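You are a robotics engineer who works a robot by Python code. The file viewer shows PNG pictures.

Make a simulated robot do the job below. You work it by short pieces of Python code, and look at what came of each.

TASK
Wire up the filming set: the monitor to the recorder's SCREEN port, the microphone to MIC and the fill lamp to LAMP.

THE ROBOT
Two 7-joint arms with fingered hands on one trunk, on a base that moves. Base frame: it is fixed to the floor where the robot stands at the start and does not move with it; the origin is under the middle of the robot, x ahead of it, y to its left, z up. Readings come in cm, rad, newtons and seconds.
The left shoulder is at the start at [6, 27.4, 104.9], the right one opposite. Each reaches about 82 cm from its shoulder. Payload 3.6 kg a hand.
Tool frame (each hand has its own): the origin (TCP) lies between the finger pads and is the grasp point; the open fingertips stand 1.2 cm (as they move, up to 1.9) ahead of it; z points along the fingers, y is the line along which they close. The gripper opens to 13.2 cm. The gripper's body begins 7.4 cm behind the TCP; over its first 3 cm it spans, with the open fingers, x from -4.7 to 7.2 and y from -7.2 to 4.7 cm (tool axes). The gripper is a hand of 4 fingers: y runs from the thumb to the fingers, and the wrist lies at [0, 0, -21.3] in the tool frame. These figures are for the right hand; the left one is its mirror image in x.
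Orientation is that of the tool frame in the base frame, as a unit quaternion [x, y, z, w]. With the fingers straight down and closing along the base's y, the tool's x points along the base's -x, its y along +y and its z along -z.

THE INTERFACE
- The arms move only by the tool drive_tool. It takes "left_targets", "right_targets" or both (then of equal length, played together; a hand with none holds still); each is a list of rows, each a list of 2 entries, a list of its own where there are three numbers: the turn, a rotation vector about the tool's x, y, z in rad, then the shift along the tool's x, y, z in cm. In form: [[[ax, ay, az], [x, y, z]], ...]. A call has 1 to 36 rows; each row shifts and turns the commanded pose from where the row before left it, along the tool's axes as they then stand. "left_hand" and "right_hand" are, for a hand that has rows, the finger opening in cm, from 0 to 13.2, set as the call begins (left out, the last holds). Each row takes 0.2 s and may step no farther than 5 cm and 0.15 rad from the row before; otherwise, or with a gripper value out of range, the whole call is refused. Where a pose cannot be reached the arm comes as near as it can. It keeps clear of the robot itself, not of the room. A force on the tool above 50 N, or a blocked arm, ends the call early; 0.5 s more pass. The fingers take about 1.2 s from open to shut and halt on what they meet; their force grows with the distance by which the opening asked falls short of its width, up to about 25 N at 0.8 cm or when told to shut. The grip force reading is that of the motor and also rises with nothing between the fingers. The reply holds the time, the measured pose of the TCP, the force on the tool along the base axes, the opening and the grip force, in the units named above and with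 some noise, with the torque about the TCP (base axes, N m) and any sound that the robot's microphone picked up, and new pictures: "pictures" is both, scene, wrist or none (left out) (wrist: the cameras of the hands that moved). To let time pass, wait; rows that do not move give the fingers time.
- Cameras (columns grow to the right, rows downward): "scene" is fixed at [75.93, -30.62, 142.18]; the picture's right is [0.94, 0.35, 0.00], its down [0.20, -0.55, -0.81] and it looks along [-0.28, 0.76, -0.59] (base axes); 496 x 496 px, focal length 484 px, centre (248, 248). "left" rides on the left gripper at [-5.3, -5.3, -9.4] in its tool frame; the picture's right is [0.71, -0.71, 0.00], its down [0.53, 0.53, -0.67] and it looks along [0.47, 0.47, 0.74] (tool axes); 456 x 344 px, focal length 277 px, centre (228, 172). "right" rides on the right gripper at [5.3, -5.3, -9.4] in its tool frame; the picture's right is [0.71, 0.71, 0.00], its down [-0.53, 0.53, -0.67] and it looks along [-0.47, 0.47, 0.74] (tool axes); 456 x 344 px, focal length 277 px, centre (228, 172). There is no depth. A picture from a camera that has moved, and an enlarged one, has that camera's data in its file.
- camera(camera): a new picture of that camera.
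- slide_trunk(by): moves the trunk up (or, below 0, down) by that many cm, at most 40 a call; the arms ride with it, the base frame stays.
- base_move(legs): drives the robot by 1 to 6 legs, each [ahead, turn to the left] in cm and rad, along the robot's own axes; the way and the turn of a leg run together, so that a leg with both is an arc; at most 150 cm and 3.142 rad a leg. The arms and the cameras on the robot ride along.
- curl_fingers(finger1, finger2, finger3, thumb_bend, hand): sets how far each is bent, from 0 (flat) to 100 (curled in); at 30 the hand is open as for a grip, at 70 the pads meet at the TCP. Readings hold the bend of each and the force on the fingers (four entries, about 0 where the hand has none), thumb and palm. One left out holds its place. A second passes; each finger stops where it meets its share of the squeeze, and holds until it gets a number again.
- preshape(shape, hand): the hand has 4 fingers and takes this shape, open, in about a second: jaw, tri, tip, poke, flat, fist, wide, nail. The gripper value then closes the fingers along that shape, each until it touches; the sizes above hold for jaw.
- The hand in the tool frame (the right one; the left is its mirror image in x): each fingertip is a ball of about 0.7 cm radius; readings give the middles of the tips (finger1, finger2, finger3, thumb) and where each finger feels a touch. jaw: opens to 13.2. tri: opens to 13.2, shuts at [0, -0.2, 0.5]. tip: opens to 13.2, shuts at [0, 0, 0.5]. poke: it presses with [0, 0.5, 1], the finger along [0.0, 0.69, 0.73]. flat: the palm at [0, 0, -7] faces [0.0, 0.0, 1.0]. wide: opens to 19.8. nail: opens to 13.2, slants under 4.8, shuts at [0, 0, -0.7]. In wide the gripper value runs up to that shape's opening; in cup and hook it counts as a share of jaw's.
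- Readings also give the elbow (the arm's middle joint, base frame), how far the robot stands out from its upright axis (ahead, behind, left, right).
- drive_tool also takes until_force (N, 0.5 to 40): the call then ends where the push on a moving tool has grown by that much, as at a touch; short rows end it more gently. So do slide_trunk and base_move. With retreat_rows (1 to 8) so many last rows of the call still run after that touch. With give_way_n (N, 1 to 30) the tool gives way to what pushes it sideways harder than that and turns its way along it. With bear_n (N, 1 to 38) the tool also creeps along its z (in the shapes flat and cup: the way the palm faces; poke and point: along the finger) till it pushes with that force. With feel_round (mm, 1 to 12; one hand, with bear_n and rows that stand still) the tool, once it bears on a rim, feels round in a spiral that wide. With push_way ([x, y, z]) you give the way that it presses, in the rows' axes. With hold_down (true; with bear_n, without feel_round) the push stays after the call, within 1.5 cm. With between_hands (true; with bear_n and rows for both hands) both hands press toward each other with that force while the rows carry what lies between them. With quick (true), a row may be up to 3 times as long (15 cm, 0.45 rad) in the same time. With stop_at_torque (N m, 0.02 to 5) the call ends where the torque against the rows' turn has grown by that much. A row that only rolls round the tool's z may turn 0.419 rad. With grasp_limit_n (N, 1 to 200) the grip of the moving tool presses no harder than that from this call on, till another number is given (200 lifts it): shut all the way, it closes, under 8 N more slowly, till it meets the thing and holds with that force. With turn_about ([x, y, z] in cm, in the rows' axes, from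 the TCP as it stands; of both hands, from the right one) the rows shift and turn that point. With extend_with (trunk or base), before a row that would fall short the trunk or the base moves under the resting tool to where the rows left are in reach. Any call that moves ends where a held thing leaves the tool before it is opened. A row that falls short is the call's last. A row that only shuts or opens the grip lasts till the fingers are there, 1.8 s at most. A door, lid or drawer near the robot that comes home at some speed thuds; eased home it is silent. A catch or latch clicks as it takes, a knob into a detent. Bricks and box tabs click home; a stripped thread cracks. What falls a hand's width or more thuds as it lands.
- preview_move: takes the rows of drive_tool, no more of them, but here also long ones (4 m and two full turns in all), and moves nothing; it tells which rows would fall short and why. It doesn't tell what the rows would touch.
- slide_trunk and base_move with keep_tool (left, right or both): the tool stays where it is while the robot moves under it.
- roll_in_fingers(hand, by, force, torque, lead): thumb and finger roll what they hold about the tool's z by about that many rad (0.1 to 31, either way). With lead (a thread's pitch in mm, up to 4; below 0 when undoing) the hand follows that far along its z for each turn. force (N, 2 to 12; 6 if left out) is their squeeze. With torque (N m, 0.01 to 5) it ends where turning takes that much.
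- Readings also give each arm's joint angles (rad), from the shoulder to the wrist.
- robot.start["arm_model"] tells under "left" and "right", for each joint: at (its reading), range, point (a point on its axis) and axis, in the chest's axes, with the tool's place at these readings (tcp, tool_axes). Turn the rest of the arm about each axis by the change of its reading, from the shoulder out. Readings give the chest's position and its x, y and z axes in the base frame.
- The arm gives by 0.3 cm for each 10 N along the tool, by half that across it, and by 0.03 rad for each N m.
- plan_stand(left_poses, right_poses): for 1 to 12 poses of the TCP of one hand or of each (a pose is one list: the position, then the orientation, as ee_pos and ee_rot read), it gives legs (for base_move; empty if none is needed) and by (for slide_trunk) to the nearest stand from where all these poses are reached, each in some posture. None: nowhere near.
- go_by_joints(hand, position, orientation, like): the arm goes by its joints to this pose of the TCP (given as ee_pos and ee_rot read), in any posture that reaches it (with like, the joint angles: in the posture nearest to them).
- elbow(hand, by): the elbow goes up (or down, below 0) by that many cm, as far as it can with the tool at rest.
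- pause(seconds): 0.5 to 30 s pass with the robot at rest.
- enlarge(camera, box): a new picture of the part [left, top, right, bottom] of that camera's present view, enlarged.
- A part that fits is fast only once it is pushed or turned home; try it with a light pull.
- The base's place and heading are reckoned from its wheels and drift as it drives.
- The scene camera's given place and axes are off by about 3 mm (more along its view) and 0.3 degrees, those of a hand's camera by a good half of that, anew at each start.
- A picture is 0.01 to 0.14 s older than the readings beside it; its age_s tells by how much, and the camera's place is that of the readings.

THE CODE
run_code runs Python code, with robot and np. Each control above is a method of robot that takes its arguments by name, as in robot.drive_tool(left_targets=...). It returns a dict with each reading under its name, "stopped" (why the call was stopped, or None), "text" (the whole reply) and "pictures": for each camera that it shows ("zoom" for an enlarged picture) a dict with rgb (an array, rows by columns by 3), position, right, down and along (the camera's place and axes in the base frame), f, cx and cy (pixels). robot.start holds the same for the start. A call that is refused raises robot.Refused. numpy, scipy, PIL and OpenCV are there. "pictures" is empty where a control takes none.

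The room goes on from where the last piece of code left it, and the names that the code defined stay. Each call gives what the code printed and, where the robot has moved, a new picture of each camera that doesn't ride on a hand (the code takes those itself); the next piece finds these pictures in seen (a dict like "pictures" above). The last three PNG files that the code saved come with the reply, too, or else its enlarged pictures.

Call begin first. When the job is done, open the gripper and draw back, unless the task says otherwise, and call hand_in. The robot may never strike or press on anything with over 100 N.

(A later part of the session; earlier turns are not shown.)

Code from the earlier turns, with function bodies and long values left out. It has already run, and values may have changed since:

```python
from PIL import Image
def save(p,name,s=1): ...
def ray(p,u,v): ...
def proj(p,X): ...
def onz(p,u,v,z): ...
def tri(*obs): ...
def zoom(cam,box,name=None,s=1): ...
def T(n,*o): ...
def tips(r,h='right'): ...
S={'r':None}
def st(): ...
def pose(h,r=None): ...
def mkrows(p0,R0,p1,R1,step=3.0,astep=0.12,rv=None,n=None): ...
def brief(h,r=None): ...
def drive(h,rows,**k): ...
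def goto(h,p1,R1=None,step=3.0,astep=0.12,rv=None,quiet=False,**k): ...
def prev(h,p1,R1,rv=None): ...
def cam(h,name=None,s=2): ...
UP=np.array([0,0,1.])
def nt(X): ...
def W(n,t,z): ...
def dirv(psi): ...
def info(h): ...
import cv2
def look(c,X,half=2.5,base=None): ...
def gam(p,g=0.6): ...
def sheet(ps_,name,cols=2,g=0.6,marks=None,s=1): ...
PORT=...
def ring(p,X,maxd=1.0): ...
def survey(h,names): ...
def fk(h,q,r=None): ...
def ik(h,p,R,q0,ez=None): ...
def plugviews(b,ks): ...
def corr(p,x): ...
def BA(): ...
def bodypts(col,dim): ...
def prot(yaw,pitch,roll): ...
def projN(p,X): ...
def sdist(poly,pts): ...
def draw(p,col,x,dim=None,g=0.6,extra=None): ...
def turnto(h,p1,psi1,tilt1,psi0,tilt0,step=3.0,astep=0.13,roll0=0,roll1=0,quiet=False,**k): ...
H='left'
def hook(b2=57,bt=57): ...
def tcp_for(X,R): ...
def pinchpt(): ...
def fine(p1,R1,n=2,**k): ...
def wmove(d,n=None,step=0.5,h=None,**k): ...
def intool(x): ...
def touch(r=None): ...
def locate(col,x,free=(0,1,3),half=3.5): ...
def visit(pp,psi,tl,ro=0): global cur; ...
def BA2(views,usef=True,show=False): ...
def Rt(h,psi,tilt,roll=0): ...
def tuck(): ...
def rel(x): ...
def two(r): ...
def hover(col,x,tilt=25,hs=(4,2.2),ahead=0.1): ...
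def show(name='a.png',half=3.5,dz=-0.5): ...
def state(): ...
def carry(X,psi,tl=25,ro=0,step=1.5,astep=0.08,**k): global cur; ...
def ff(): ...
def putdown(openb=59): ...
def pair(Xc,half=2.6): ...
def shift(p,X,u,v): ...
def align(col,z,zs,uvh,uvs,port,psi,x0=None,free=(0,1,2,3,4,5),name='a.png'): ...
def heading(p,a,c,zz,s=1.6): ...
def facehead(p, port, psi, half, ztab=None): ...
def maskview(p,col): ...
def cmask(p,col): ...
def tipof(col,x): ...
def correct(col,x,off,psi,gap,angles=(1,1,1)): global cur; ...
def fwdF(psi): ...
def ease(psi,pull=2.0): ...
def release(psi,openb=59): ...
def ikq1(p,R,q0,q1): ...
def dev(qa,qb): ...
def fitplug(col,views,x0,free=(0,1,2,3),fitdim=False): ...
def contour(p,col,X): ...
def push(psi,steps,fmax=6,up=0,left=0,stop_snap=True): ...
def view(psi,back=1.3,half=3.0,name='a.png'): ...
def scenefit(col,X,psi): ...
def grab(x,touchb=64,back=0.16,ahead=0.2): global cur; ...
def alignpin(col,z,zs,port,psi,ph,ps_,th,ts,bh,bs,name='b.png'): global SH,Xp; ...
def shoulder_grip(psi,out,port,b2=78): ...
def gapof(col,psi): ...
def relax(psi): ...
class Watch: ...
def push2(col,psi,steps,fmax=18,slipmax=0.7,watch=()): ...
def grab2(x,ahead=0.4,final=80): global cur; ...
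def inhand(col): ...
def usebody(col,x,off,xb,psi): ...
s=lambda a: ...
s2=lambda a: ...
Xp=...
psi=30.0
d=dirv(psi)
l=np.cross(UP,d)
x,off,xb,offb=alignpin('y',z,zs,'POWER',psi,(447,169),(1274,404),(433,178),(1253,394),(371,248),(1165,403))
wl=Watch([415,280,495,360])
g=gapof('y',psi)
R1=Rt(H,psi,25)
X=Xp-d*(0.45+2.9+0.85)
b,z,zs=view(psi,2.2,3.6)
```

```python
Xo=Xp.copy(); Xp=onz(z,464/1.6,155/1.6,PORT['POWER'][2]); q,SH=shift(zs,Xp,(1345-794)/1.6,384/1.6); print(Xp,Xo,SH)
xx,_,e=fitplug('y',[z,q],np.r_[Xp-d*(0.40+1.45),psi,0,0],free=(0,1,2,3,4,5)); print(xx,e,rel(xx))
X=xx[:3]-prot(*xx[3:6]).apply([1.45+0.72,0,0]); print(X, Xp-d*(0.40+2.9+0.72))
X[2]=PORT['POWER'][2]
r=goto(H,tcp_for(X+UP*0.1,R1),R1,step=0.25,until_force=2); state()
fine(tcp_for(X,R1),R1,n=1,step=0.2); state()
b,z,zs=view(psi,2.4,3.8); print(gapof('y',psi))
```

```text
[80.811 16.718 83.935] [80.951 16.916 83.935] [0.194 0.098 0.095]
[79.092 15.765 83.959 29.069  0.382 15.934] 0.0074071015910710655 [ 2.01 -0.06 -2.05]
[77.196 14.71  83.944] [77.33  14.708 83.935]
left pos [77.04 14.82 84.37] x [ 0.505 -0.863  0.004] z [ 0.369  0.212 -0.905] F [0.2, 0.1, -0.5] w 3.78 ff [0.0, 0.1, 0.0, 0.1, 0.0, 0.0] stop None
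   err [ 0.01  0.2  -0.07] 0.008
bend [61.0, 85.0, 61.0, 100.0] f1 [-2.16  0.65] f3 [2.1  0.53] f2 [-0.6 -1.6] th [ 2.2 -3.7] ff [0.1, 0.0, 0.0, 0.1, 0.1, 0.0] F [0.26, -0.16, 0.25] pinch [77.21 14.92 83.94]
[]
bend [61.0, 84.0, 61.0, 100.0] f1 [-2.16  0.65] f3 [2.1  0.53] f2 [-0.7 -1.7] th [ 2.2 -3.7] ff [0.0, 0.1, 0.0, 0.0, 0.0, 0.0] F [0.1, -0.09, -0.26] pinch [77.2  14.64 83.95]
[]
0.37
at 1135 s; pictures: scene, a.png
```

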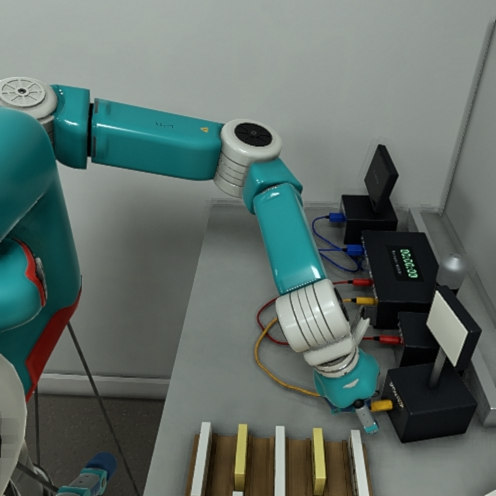

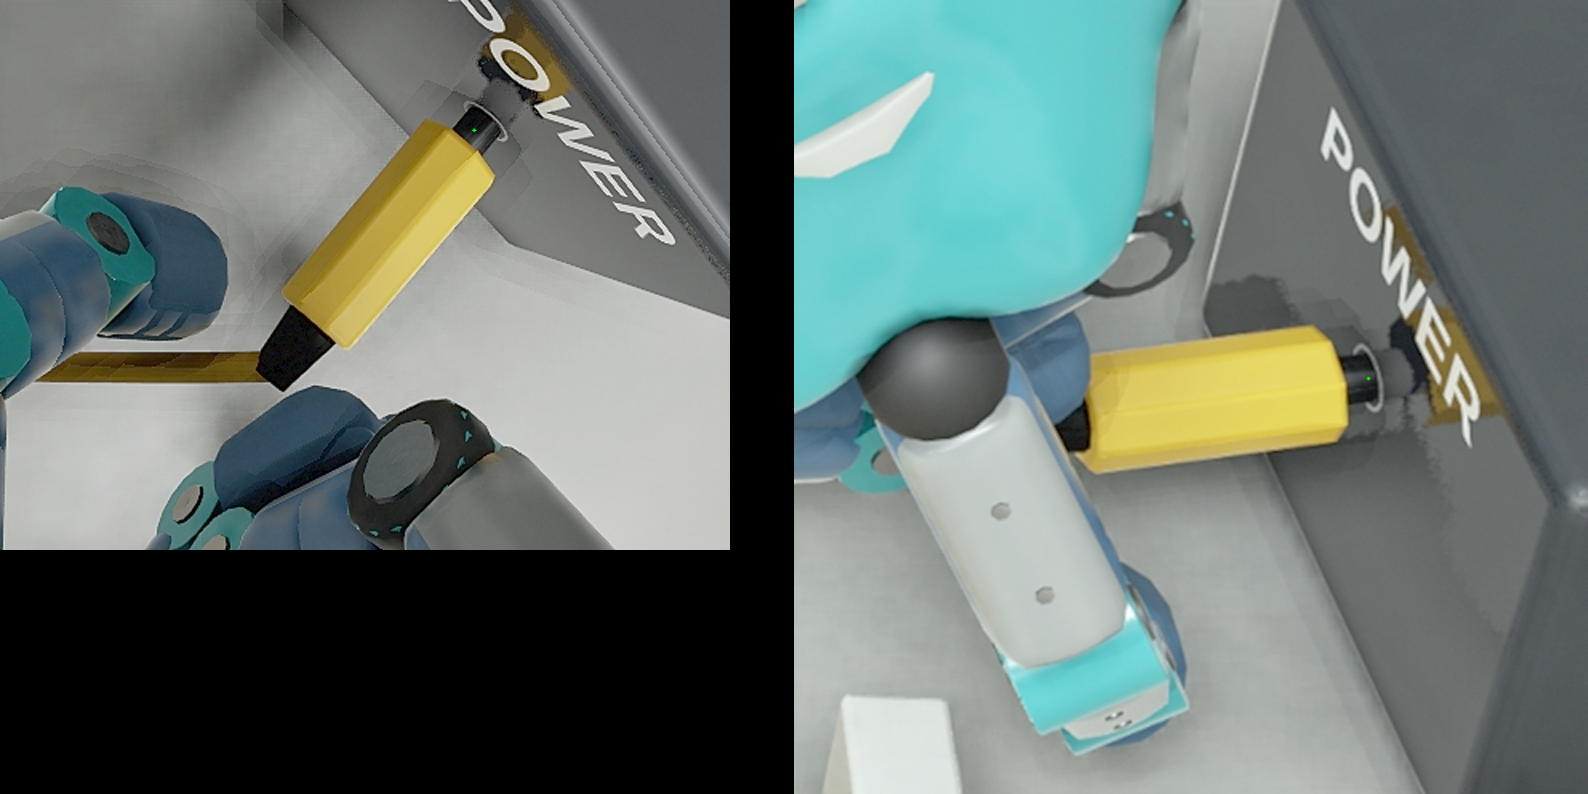

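```python
for bb in [66,70,78,86]: robot.curl_fingers(finger1=bb,finger3=bb,hand=H); state()
b,z,zs=view(psi,2.4,3.8); print(gapof('y',psi))
```

```text
bend [65.0, 84.0, 66.0, 100.0] f1 [-1.37  0.65] f3 [1.28 0.48] f2 [-0.7 -1.7] th [ 2.2 -3.7] ff [0.0, 0.0, 0.0, 0.0, 0.0, 0.0] F [-0.22, 0.3, -0.16] pinch [77.2  14.65 83.95]
[]
bend [69.0, 84.0, 68.0, 100.0] f1 [-0.76  0.6 ] f3 [0.87 0.61] f2 [-0.7 -1.7] th [ 2.2 -3.7] ff [4.2, 0.0, 4.4, 0.0, 0.1, 0.0] F [-0.45, 0.0, -0.26] pinch [77.2  14.65 83.95]
['left_touch: [[-0.35, -0.1, 0.64], -, [0.38, -0.01, 0.59], -]']
bend [69.0, 85.0, 69.0, 100.0] f1 [-0.74  0.49] f3 [0.75 0.47] f2 [-0.7 -1.7] th [ 2.2 -3.8] ff [3.9, 0.0, 4.2, 0.0, 0.0, 0.0] F [0.34, 0.28, 0.1] pinch [77.21 14.65 83.95]
['left_touch: [[-0.31, -0.17, 0.49], -, [0.28, 0.06, 0.52], -]']
bend [69.0, 84.0, 70.0, 100.0] f1 [-0.74  0.49] f3 [0.75 0.47] f2 [-0.6 -1.7] th [ 2.2 -3.7] ff [4.3, 0.0, 4.5, 0.1, 0.1, 0.0] F [0.09, 0.41, -0.06] pinch [77.21 14.65 83.94]
['left_touch: [[-0.27, -0.08, 0.46], -, [0.27, 0.01, 0.47], -]']
0.37
at 1141 s; pictures: scene, a.png
```

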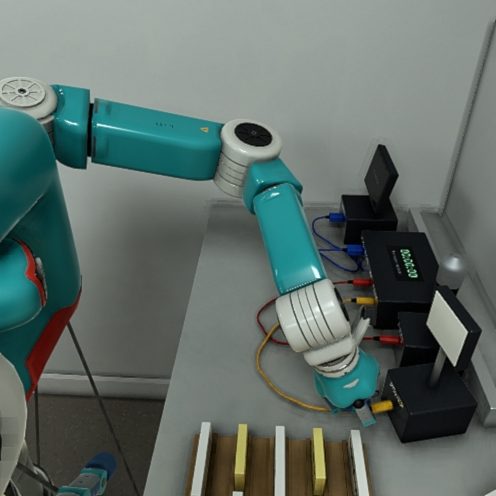

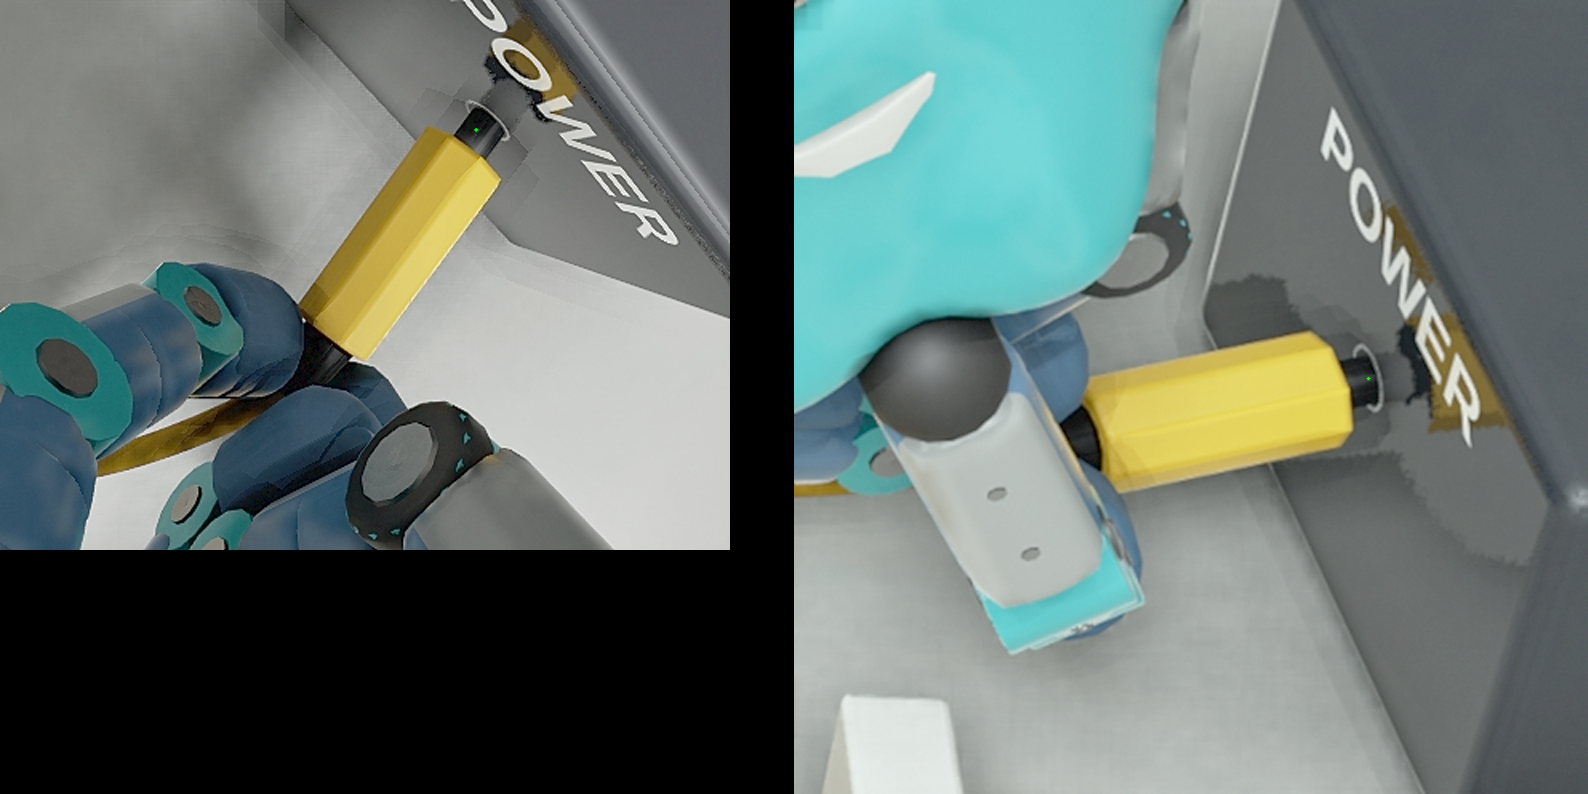

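```python
wmove(l*0.18,step=0.1); state()
sn=push2('y',psi,[0.15]*12,fmax=17,slipmax=1.1,watch=[wl])
b,z,zs=view(psi,2.0,3.8)
```

```text
bend [69.0, 84.0, 70.0, 100.0] f1 [-0.74  0.49] f3 [0.75 0.47] f2 [-0.6 -1.7] th [ 2.3 -3.7] ff [4.0, 0.0, 4.7, 0.0, 0.0, 0.0] F [0.51, -0.09, -0.25] pinch [77.04 14.84 83.84]
['left_touch: [[-0.32, -0.13, 0.49], -, [0.34, -0.11, 0.47], -]']
gap 0.4
0.15 F [-1.  -0.2  0.1] fwd -4.18 [4.3, 0.0, 4.8, 0.0, 0.1, 0.0] None []
['left_touch: [[-0.32, -0.06, 0.51], -, [0.3, -0.1, 0.55], -]']
     gap 0.4 slip 0.03 [([0.0, 0.0], 1.0)]
0.15 F [-3.5 -0.1 -0.5] fwd -4.04 [4.7, 0.1, 5.0, 0.0, 0.0, 0.0] None []
['left_touch: [[-0.3, -0.13, 0.61], -, [0.29, -0.13, 0.52], -]']
     gap 0.4 slip 0.17 [([0.0, 0.0], 1.0)]
0.15 F [-5.7  0.2 -0.1] fwd -4.1 [5.1, 0.0, 5.3, 0.1, 0.1, 0.0] None []
['left_touch: [[-0.28, -0.12, 0.47], -, [0.22, -0.13, 0.56], -]']
     gap 0.37 slip 0.08 [([0.0, 0.0], 1.0)]
0.15 F [-7.9  0.1  0.1] fwd -4.01 [5.6, 0.0, 5.6, 0.1, 0.0, 0.0] None []
['left_touch: [[-0.4, -0.13, 0.53], -, [0.24, -0.08, 0.39], -]']
     gap 0.28 slip 0.08 [([0.0, -0.02], 1.0)]
0.15 F [-8.9 -0.5  0.3] fwd -4.09 [5.9, 0.0, 5.9, 0.0, 0.0, 0.1] None []
['left_touch: [[-0.37, -0.11, 0.54], -, [0.28, -0.11, 0.4], -]']
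     gap 0.28 slip -0.0 [([0.02, 0.0], 1.0)]
0.15 F [-10.4  -0.3   0.2] fwd -3.79 [6.0, 0.1, 6.0, 0.1, 0.0, 0.0] None []
['left_touch: [[-0.38, -0.11, 0.58], -, [0.19, -0.16, 0.31], -]']
     gap 0.23 slip 0.25 [([0.02, 0.0], 1.0)]
0.15 F [-12.1  -0.4  -0. ] fwd -3.82 [6.4, 0.1, 6.1, 0.1, 0.1, 0.0] None []
['left_touch: [[-0.35, -0.06, 0.49], -, [0.28, -0.07, 0.32], -]']
     gap 0.17 slip 0.16 [([0.02, 0.0], 1.0)]
0.15 F [-8.8  0.1 -0.5] fwd -3.52 [6.1, 0.0, 6.0, 0.1, 0.0, 0.1] None ['heard: snap']
['left_touch: [[-0.45, -0.05, 0.46], -, [0.3, -0.1, 0.38], -]']
     gap -0.1 slip 0.19 [([0.02, 0.0], 1.0)]
at 1152 s; pictures: scene, a.png
```

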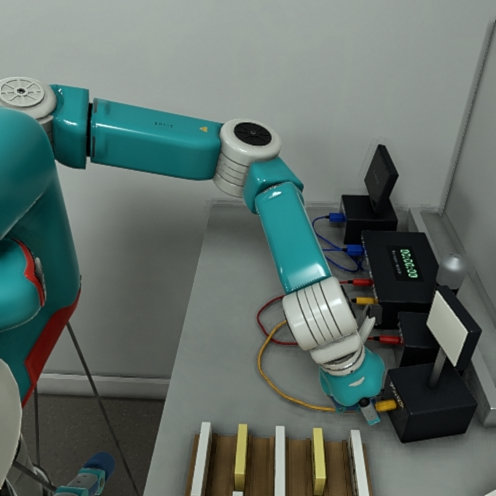

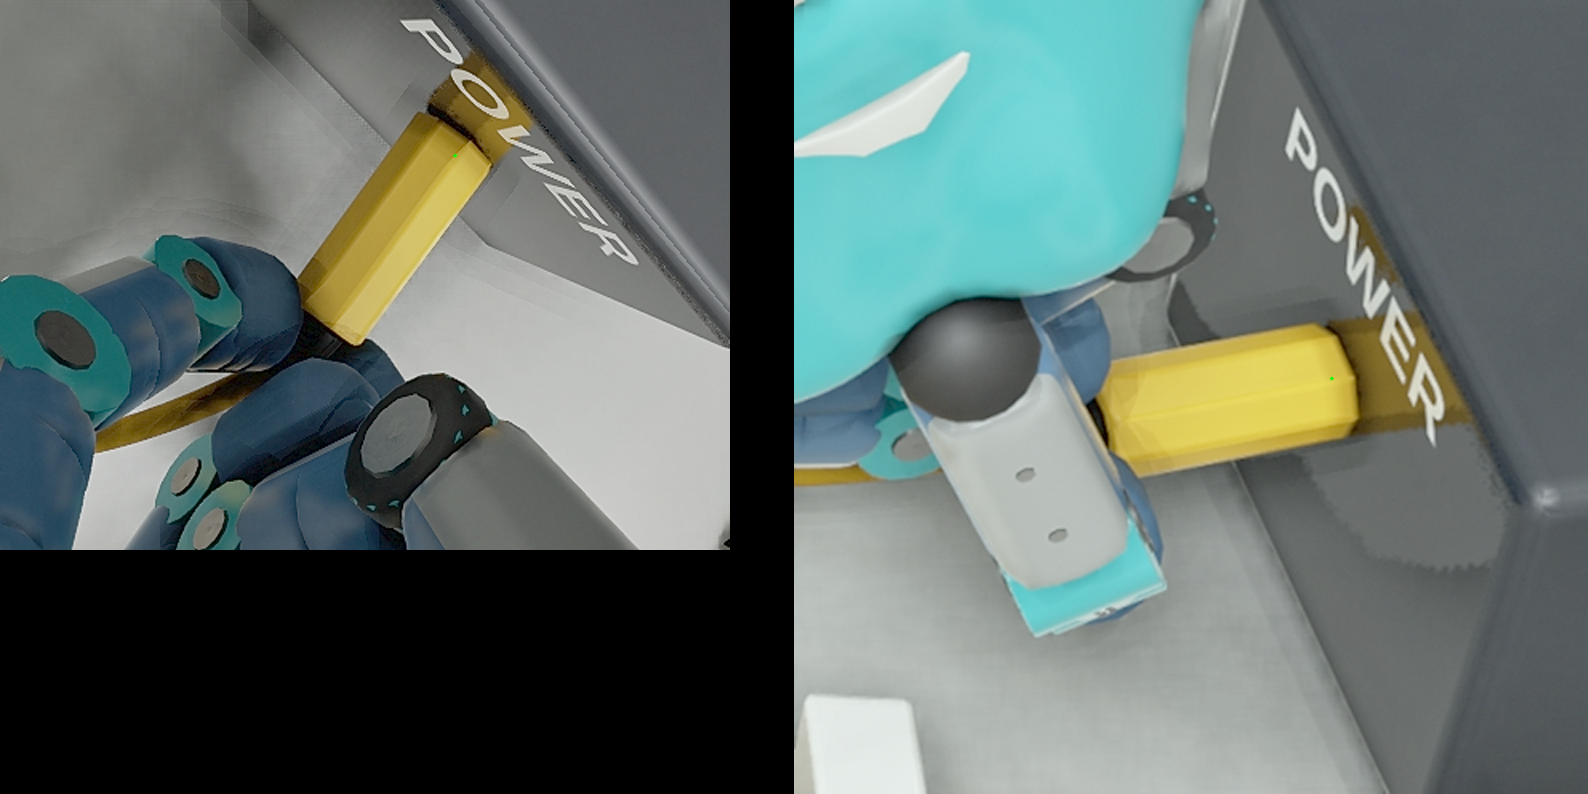

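```python
push(psi,[0.1,0.1],fmax=11,stop_snap=False)
zs1=ease(psi,pull=1.5)
for bb in [65,63]: robot.curl_fingers(finger1=bb,finger3=bb,hand=H); state()
wmove(UP*3-d*0.3,step=0.5); state()
wmove(UP*6-d*2,step=1); state()
zs2=look('scene',Xp-1.3*d,3.8)
sheet([zs1,zs2],'a.png',g=0.55,s=1.4); print(wl.moved())
```

```text
0.1 F [-10.3   0.7   0.1] fwd -3.34 [6.5, 0.1, 5.8, 0.0, 0.0, 0.0] None []
0.2 F [-11.8   0.8   0.4] fwd -3.19 [8.4, 0.0, 6.9, 0.0, 0.0, 0.0] None []
['left_touch: [[-0.43, -0.12, 0.55], -, [0.29, -0.14, 0.38], -]']
  back 0.3 -5.4 -3.35
  back 0.6 -2.6 -3.4
  back 0.85 1.6 -3.63
rest [-0.38, 0.55, 0.32]
bend [65.0, 84.0, 65.0, 100.0] f1 [-1.55  0.49] f3 [1.42 0.5 ] f2 [-0.6 -1.7] th [ 2.2 -3.7] ff [0.0, 0.0, 0.0, 0.0, 0.0, 0.0] F [0.14, -0.22, -0.25] pinch [77.81 15.05 83.93]
[]
bend [63.0, 85.0, 63.0, 100.0] f1 [-1.79  0.5 ] f3 [1.78 0.46] f2 [-0.6 -1.7] th [ 2.2 -3.7] ff [0.0, 0.1, 0.0, 0.1, 0.0, 0.0] F [-0.23, -0.29, 0.21] pinch [77.81 15.05 83.93]
[]
bend [63.0, 84.0, 63.0, 100.0] f1 [-1.79  0.5 ] f3 [1.78 0.46] f2 [-0.6 -1.8] th [ 2.2 -3.7] ff [0.0, 0.0, 0.0, 0.0, 0.0, 0.0] F [0.18, 0.02, 0.06] pinch [77.39 14.94 87.1 ]
[]
bend [63.0, 84.0, 63.0, 100.0] f1 [-1.79  0.5 ] f3 [1.78 0.46] f2 [-0.7 -1.6] th [ 2.2 -3.7] ff [0.1, 0.0, 0.0, 0.0, 0.0, 0.0] F [0.49, -0.2, -0.26] pinch [75.48 13.94 93.1 ]
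[]
(array([0.025, 0.   ]), 1.0)
at 1167 s; pictures: scene, a.png
```

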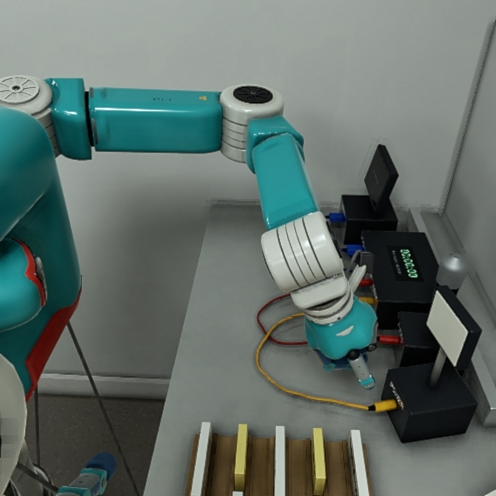

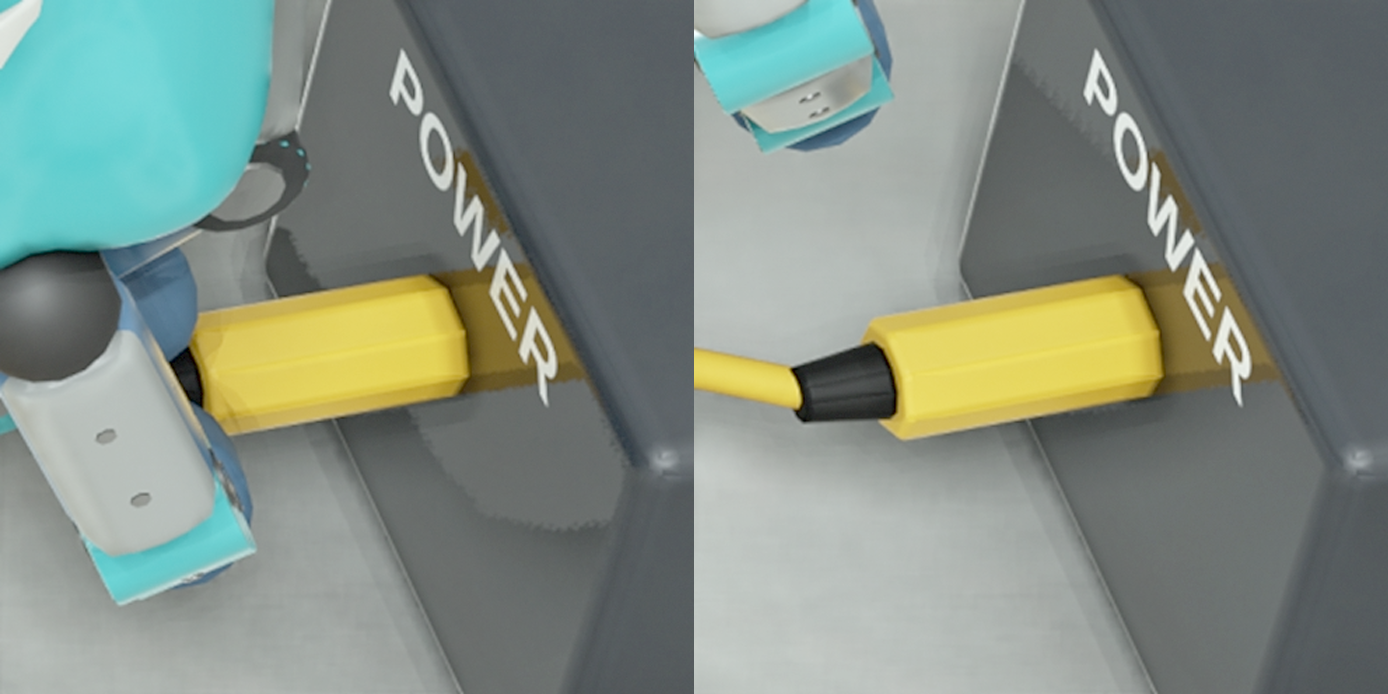

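```python
carry(W(70,-2,100),25,step=1.5)
carry(W(66,14,100),17,step=1.5)
r=robot.preshape(shape='jaw',hand=H); st(); print(S['r'][H+'_mean force']); info(H)
bh=cam(H)
ims=[look('scene',PORT[k]-1.3*dirv(17),4.0) for k in ['MON','SCREEN','MIC','LAMP','AUDIO','POWER']]
sheet(ims,'a.png',cols=3,g=0.55,s=1.0)
sheet([bh],'b.png',cols=1,g=0.6,s=2.4)
```

```text
stop None err [ 0.17 -0.43 -0.11] 0.003 F [-0.27, 0.01, -0.14]
left nt [ 69.84  -2.49 100.3 ] elbow [ 57.3  25.  119.9] q [1.463, 0.892, -1.222, 2.119, -1.937, 1.614, 1.686]
bend [63.0, 85.0, 63.0, 100.0] f1 [-1.79  0.5 ] f3 [1.78 0.46] f2 [-0.7 -1.6] th [ 2.2 -3.7] ff [0.1, 0.0, 0.0, 0.0, 0.0, 0.0]
stop None err [-0.28  0.36  0.13] 0.002 F [0.15, -0.3, 0.01]
left nt [ 65.65  14.43 100.54] elbow [ 41.5  38.8 123.6] q [1.255, 1.581, -1.15, 2.402, -1.848, 1.265, 1.223]
bend [63.0, 84.0, 63.0, 100.0] f1 [-1.79  0.5 ] f3 [1.78 0.46] f2 [-0.6 -1.7] th [ 2.2 -3.7] ff [0.0, 0.0, 0.1, 0.0, 0.0, 0.1]
[-0.21, 0.28, -0.18]
left nt [ 65.64  14.43 100.55] elbow [ 41.5  38.8 123.6] q [1.255, 1.581, -1.15, 2.402, -1.848, 1.265, 1.223]
at 1175 s; pictures: scene, a.png, b.png
```

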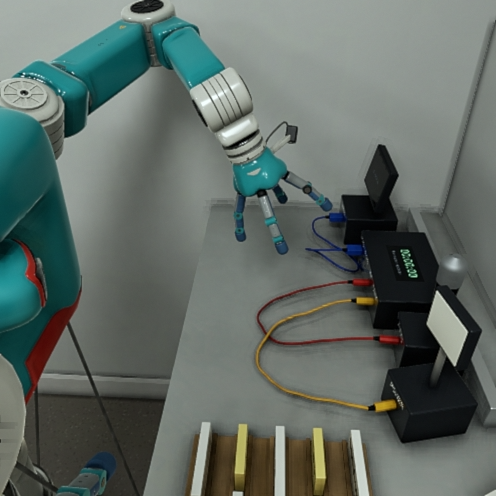

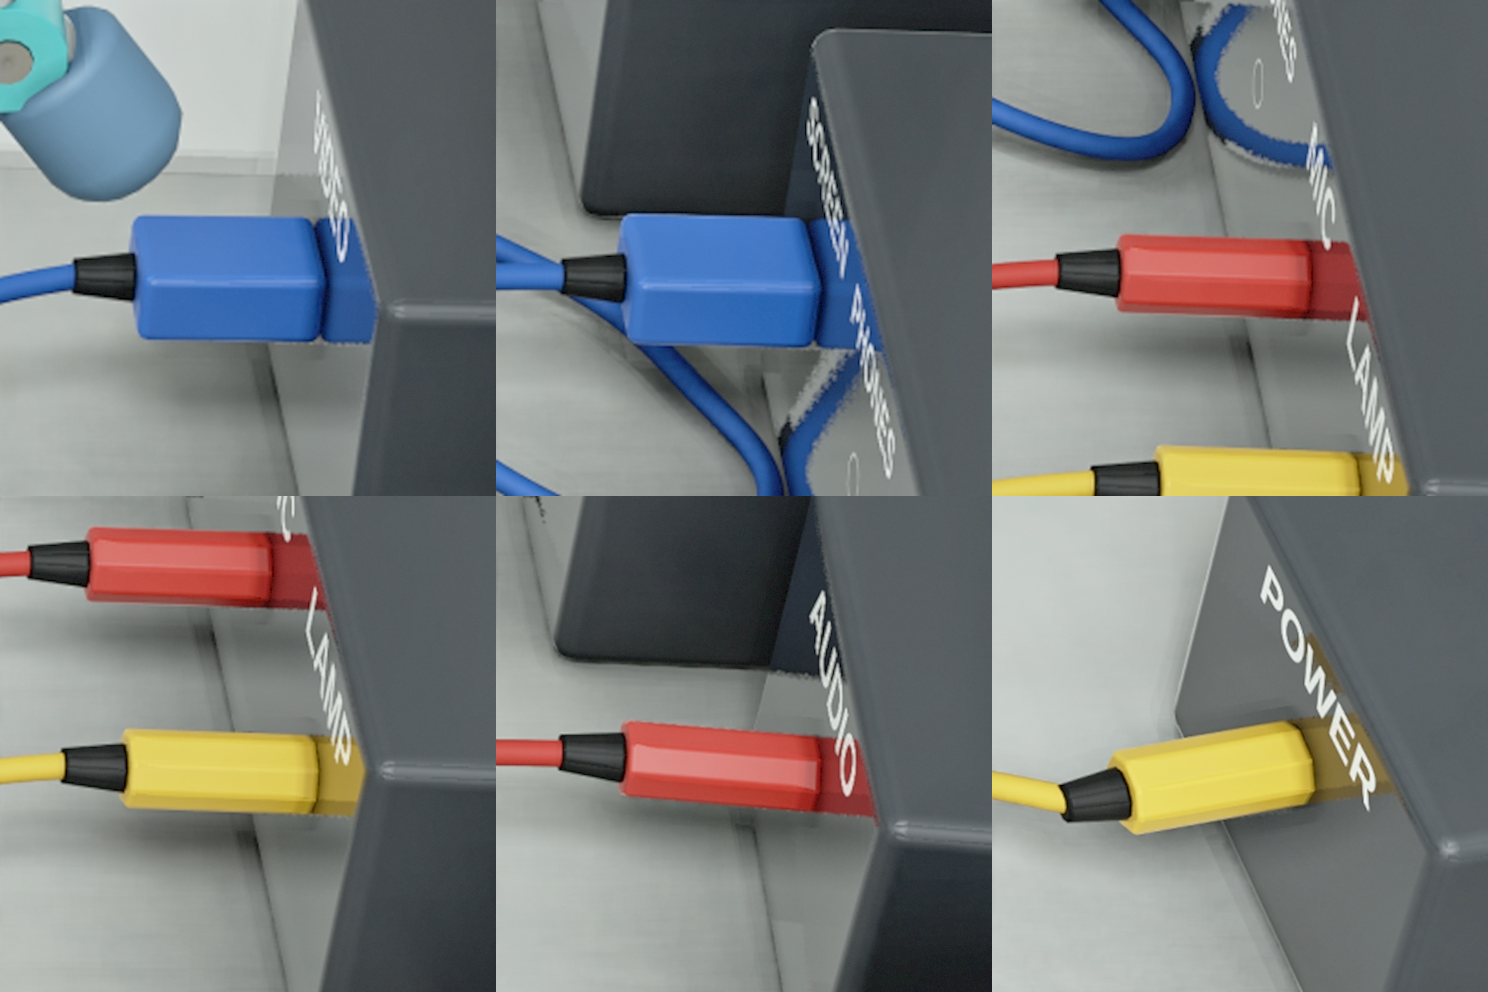

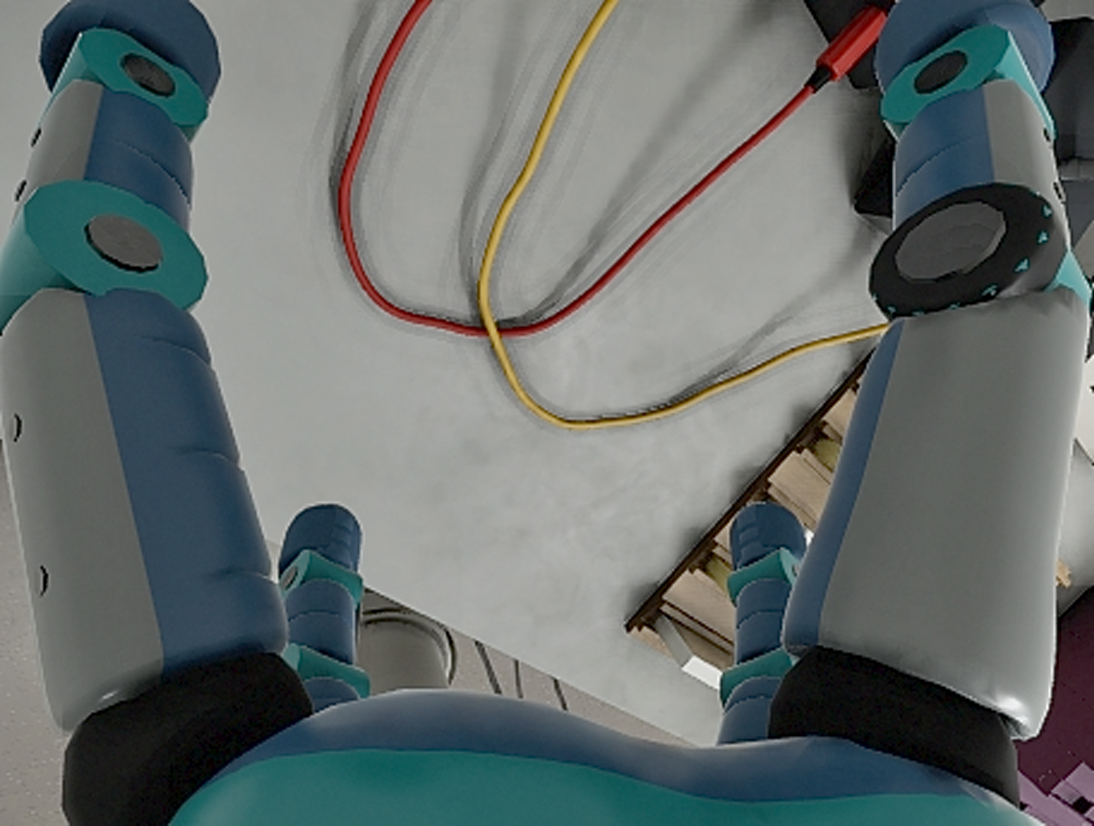

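```python
carry(W(64,8,104),17,step=1.5); robot.pause(seconds=3); st(); info(H); print(S['r']['text'][:900])
now=cam('scene'); s0=robot.start['pictures']['scene']['rgb']
A=cv2.resize(s0,None,fx=1.6,fy=1.6,interpolation=cv2.INTER_CUBIC); B=cv2.resize(now['rgb'],None,fx=1.6,fy=1.6,interpolation=cv2.INTER_CUBIC)
Image.fromarray(np.hstack([A,B])).save('a.png')
zm=robot.enlarge(camera='scene',box=[295,135,445,285])['pictures']['zoom']
zn=robot.enlarge(camera='scene',box=[320,270,490,440])['pictures']['zoom']
sheet([zm,zn],'b.png',g=0.55,s=1.6)
```

```text
stop None err [ 0.19  0.11 -0.1 ] 0.003 F [0.22, 0.25, -0.21]
left nt [ 64.02   8.05 104.31] elbow [ 47.2  35.7 124.3] q [1.433, 1.389, -1.122, 2.445, -1.759, 1.461, 1.433]
bend [30.0, 30.0, 30.0, 30.0] f1 [-7.21  0.46] f3 [7.26 0.52] f2 [7.3 0.4] th [-7.4  0.5] ff [0.0, 0.0, 0.0, 0.0, 0.1, 0.1]
left nt [ 64.02   8.05 104.31] elbow [ 47.2  35.7 124.3] q [1.433, 1.389, -1.122, 2.445, -1.759, 1.461, 1.433]
t: 1180.6
left_ee_pos: [58.87, 26.42, 104.31]
left_ee_rot: [0.785, -0.58, 0.129, -0.175]
left_contact_force: [0.0, 0.6, 0.3]
left_mean force: [-0.13, 0.14, 0.2]
left_ft_torque: [-0.05, 0.0, -0.02]
left_grip_width: 13.15
left_grasp_force: 0.1
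left_shape: jaw
left_bend: [30.0, 30.0, 30.0, 30.0]
left_finger forces: [0.1, 0.0, 0.0, 0.1, 0.0, 0.0]
left_fingertips: [[-7.21, 0.0, 0.46], [-0.07, 7.29, 0.45], [7.26, 0.05, 0.52], [-0.03, -7.36, 0.52]]
left_joint angles: [1.433, 1.389, -1.122, 2.445, -1.759, 1.461, 1.433]
left_elbow: [34.74, 47.91, 124.31]
right_ee_pos: [64.28, -27.88, 110.89]
right_ee_rot: [-0.133, 0.991, 0.0, -0.001]
right_contact_force: [0.8, 0.1, -0.1]
right_mean force: [0.25, -0.21, 0.24]
right_ft_torque: [0.0, 0.03, 0.0]
right_grip_width: 19.55
right_grasp_force: 0.1
right_shape: wide
right_bend: [0.0, 0.0, 0.0, 2.0]
right_finger forces: [0.0, 0.0, 0.1, 0.1, 0.1, 0.0]
right_f
at 1181 s; pictures: scene, a.png, b.png
```

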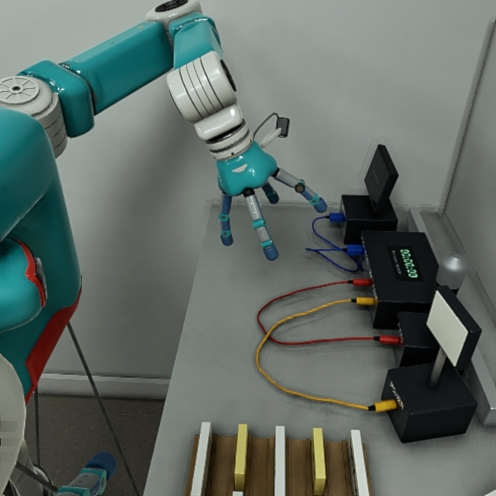

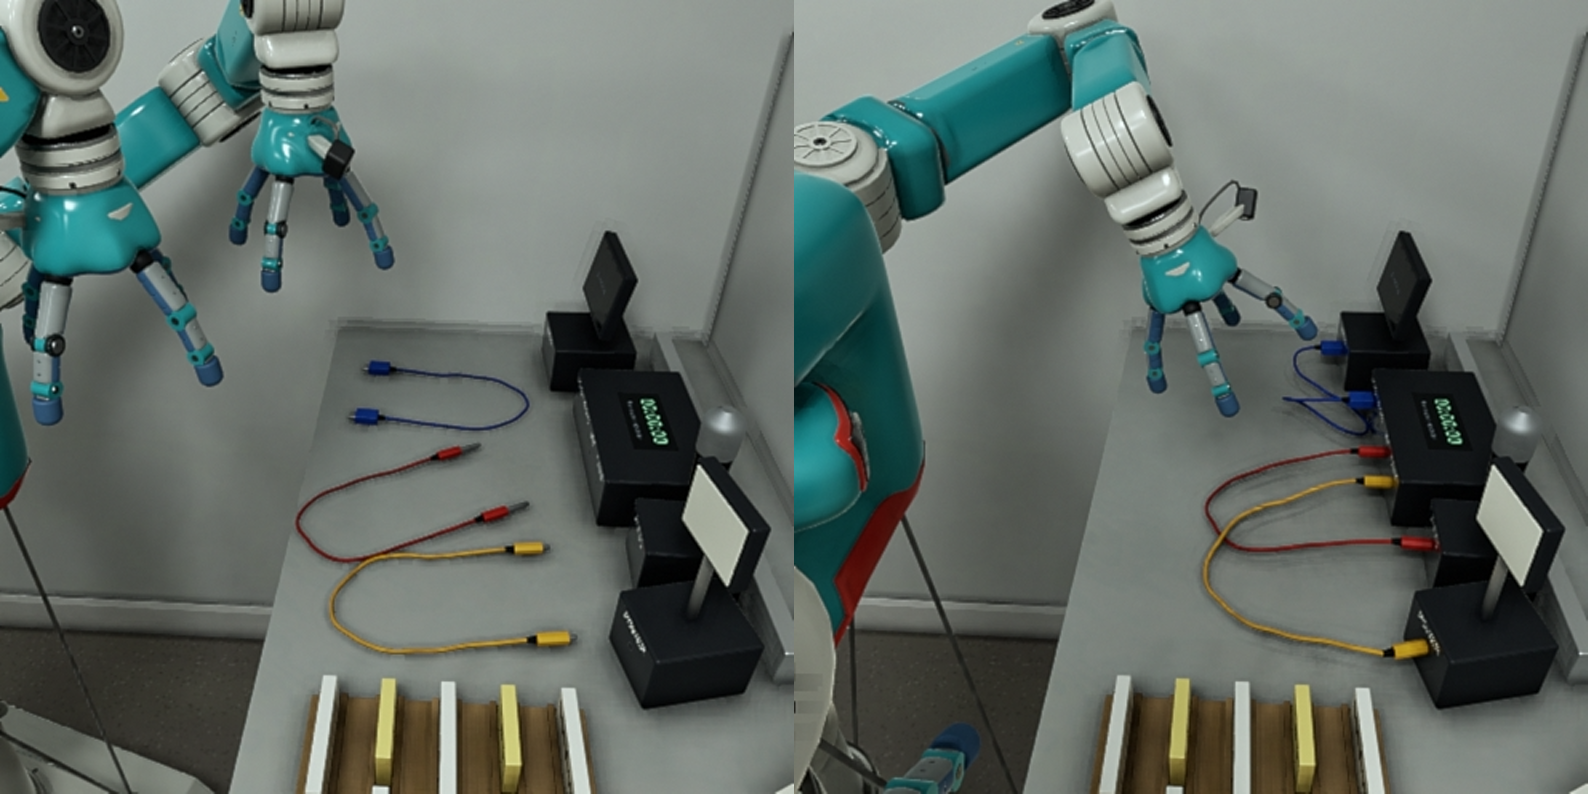

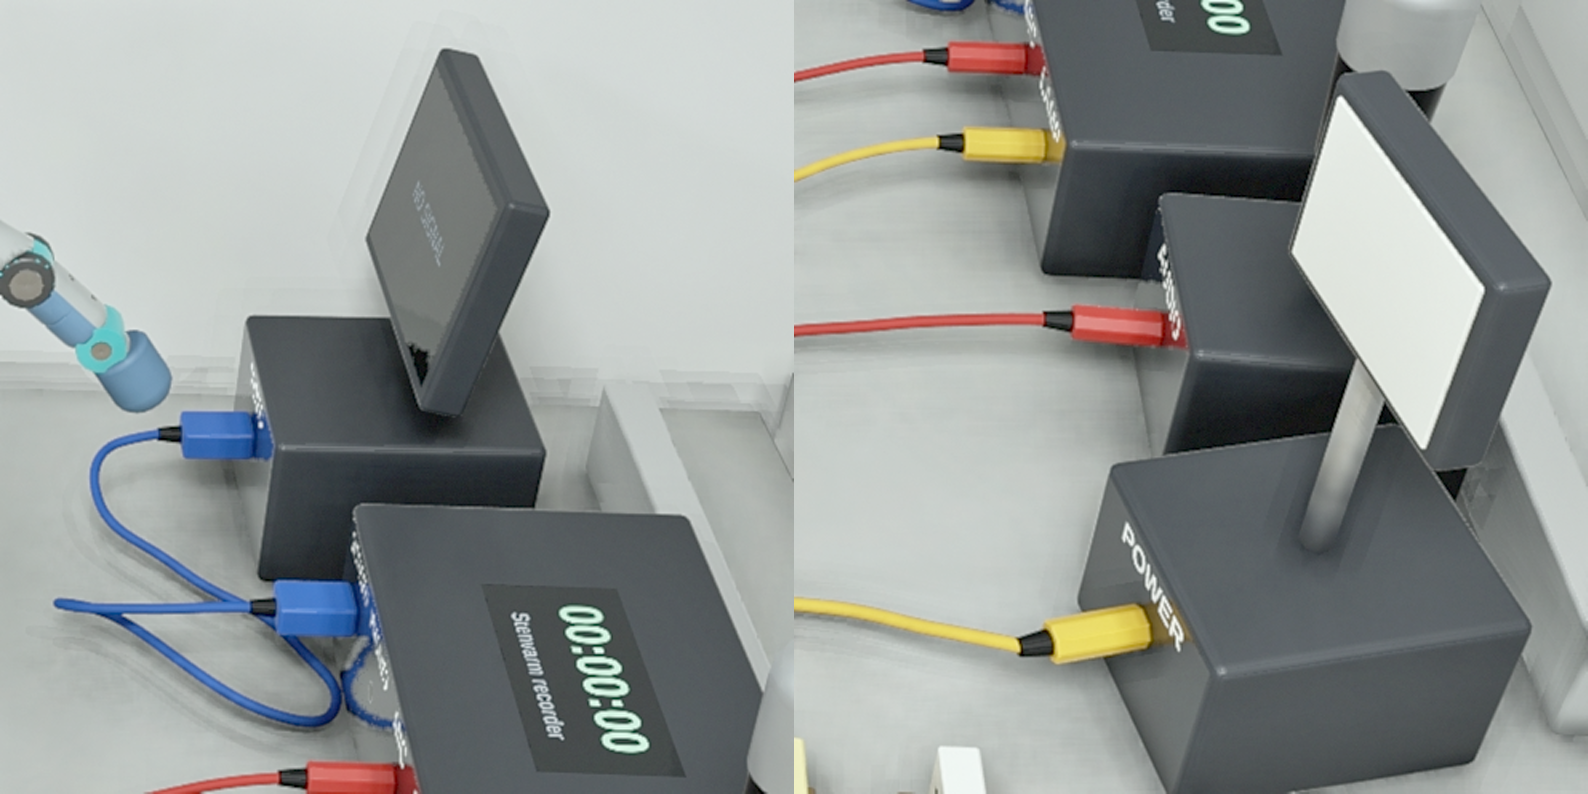

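Request:
hand_in()

```text
Handed in.
```

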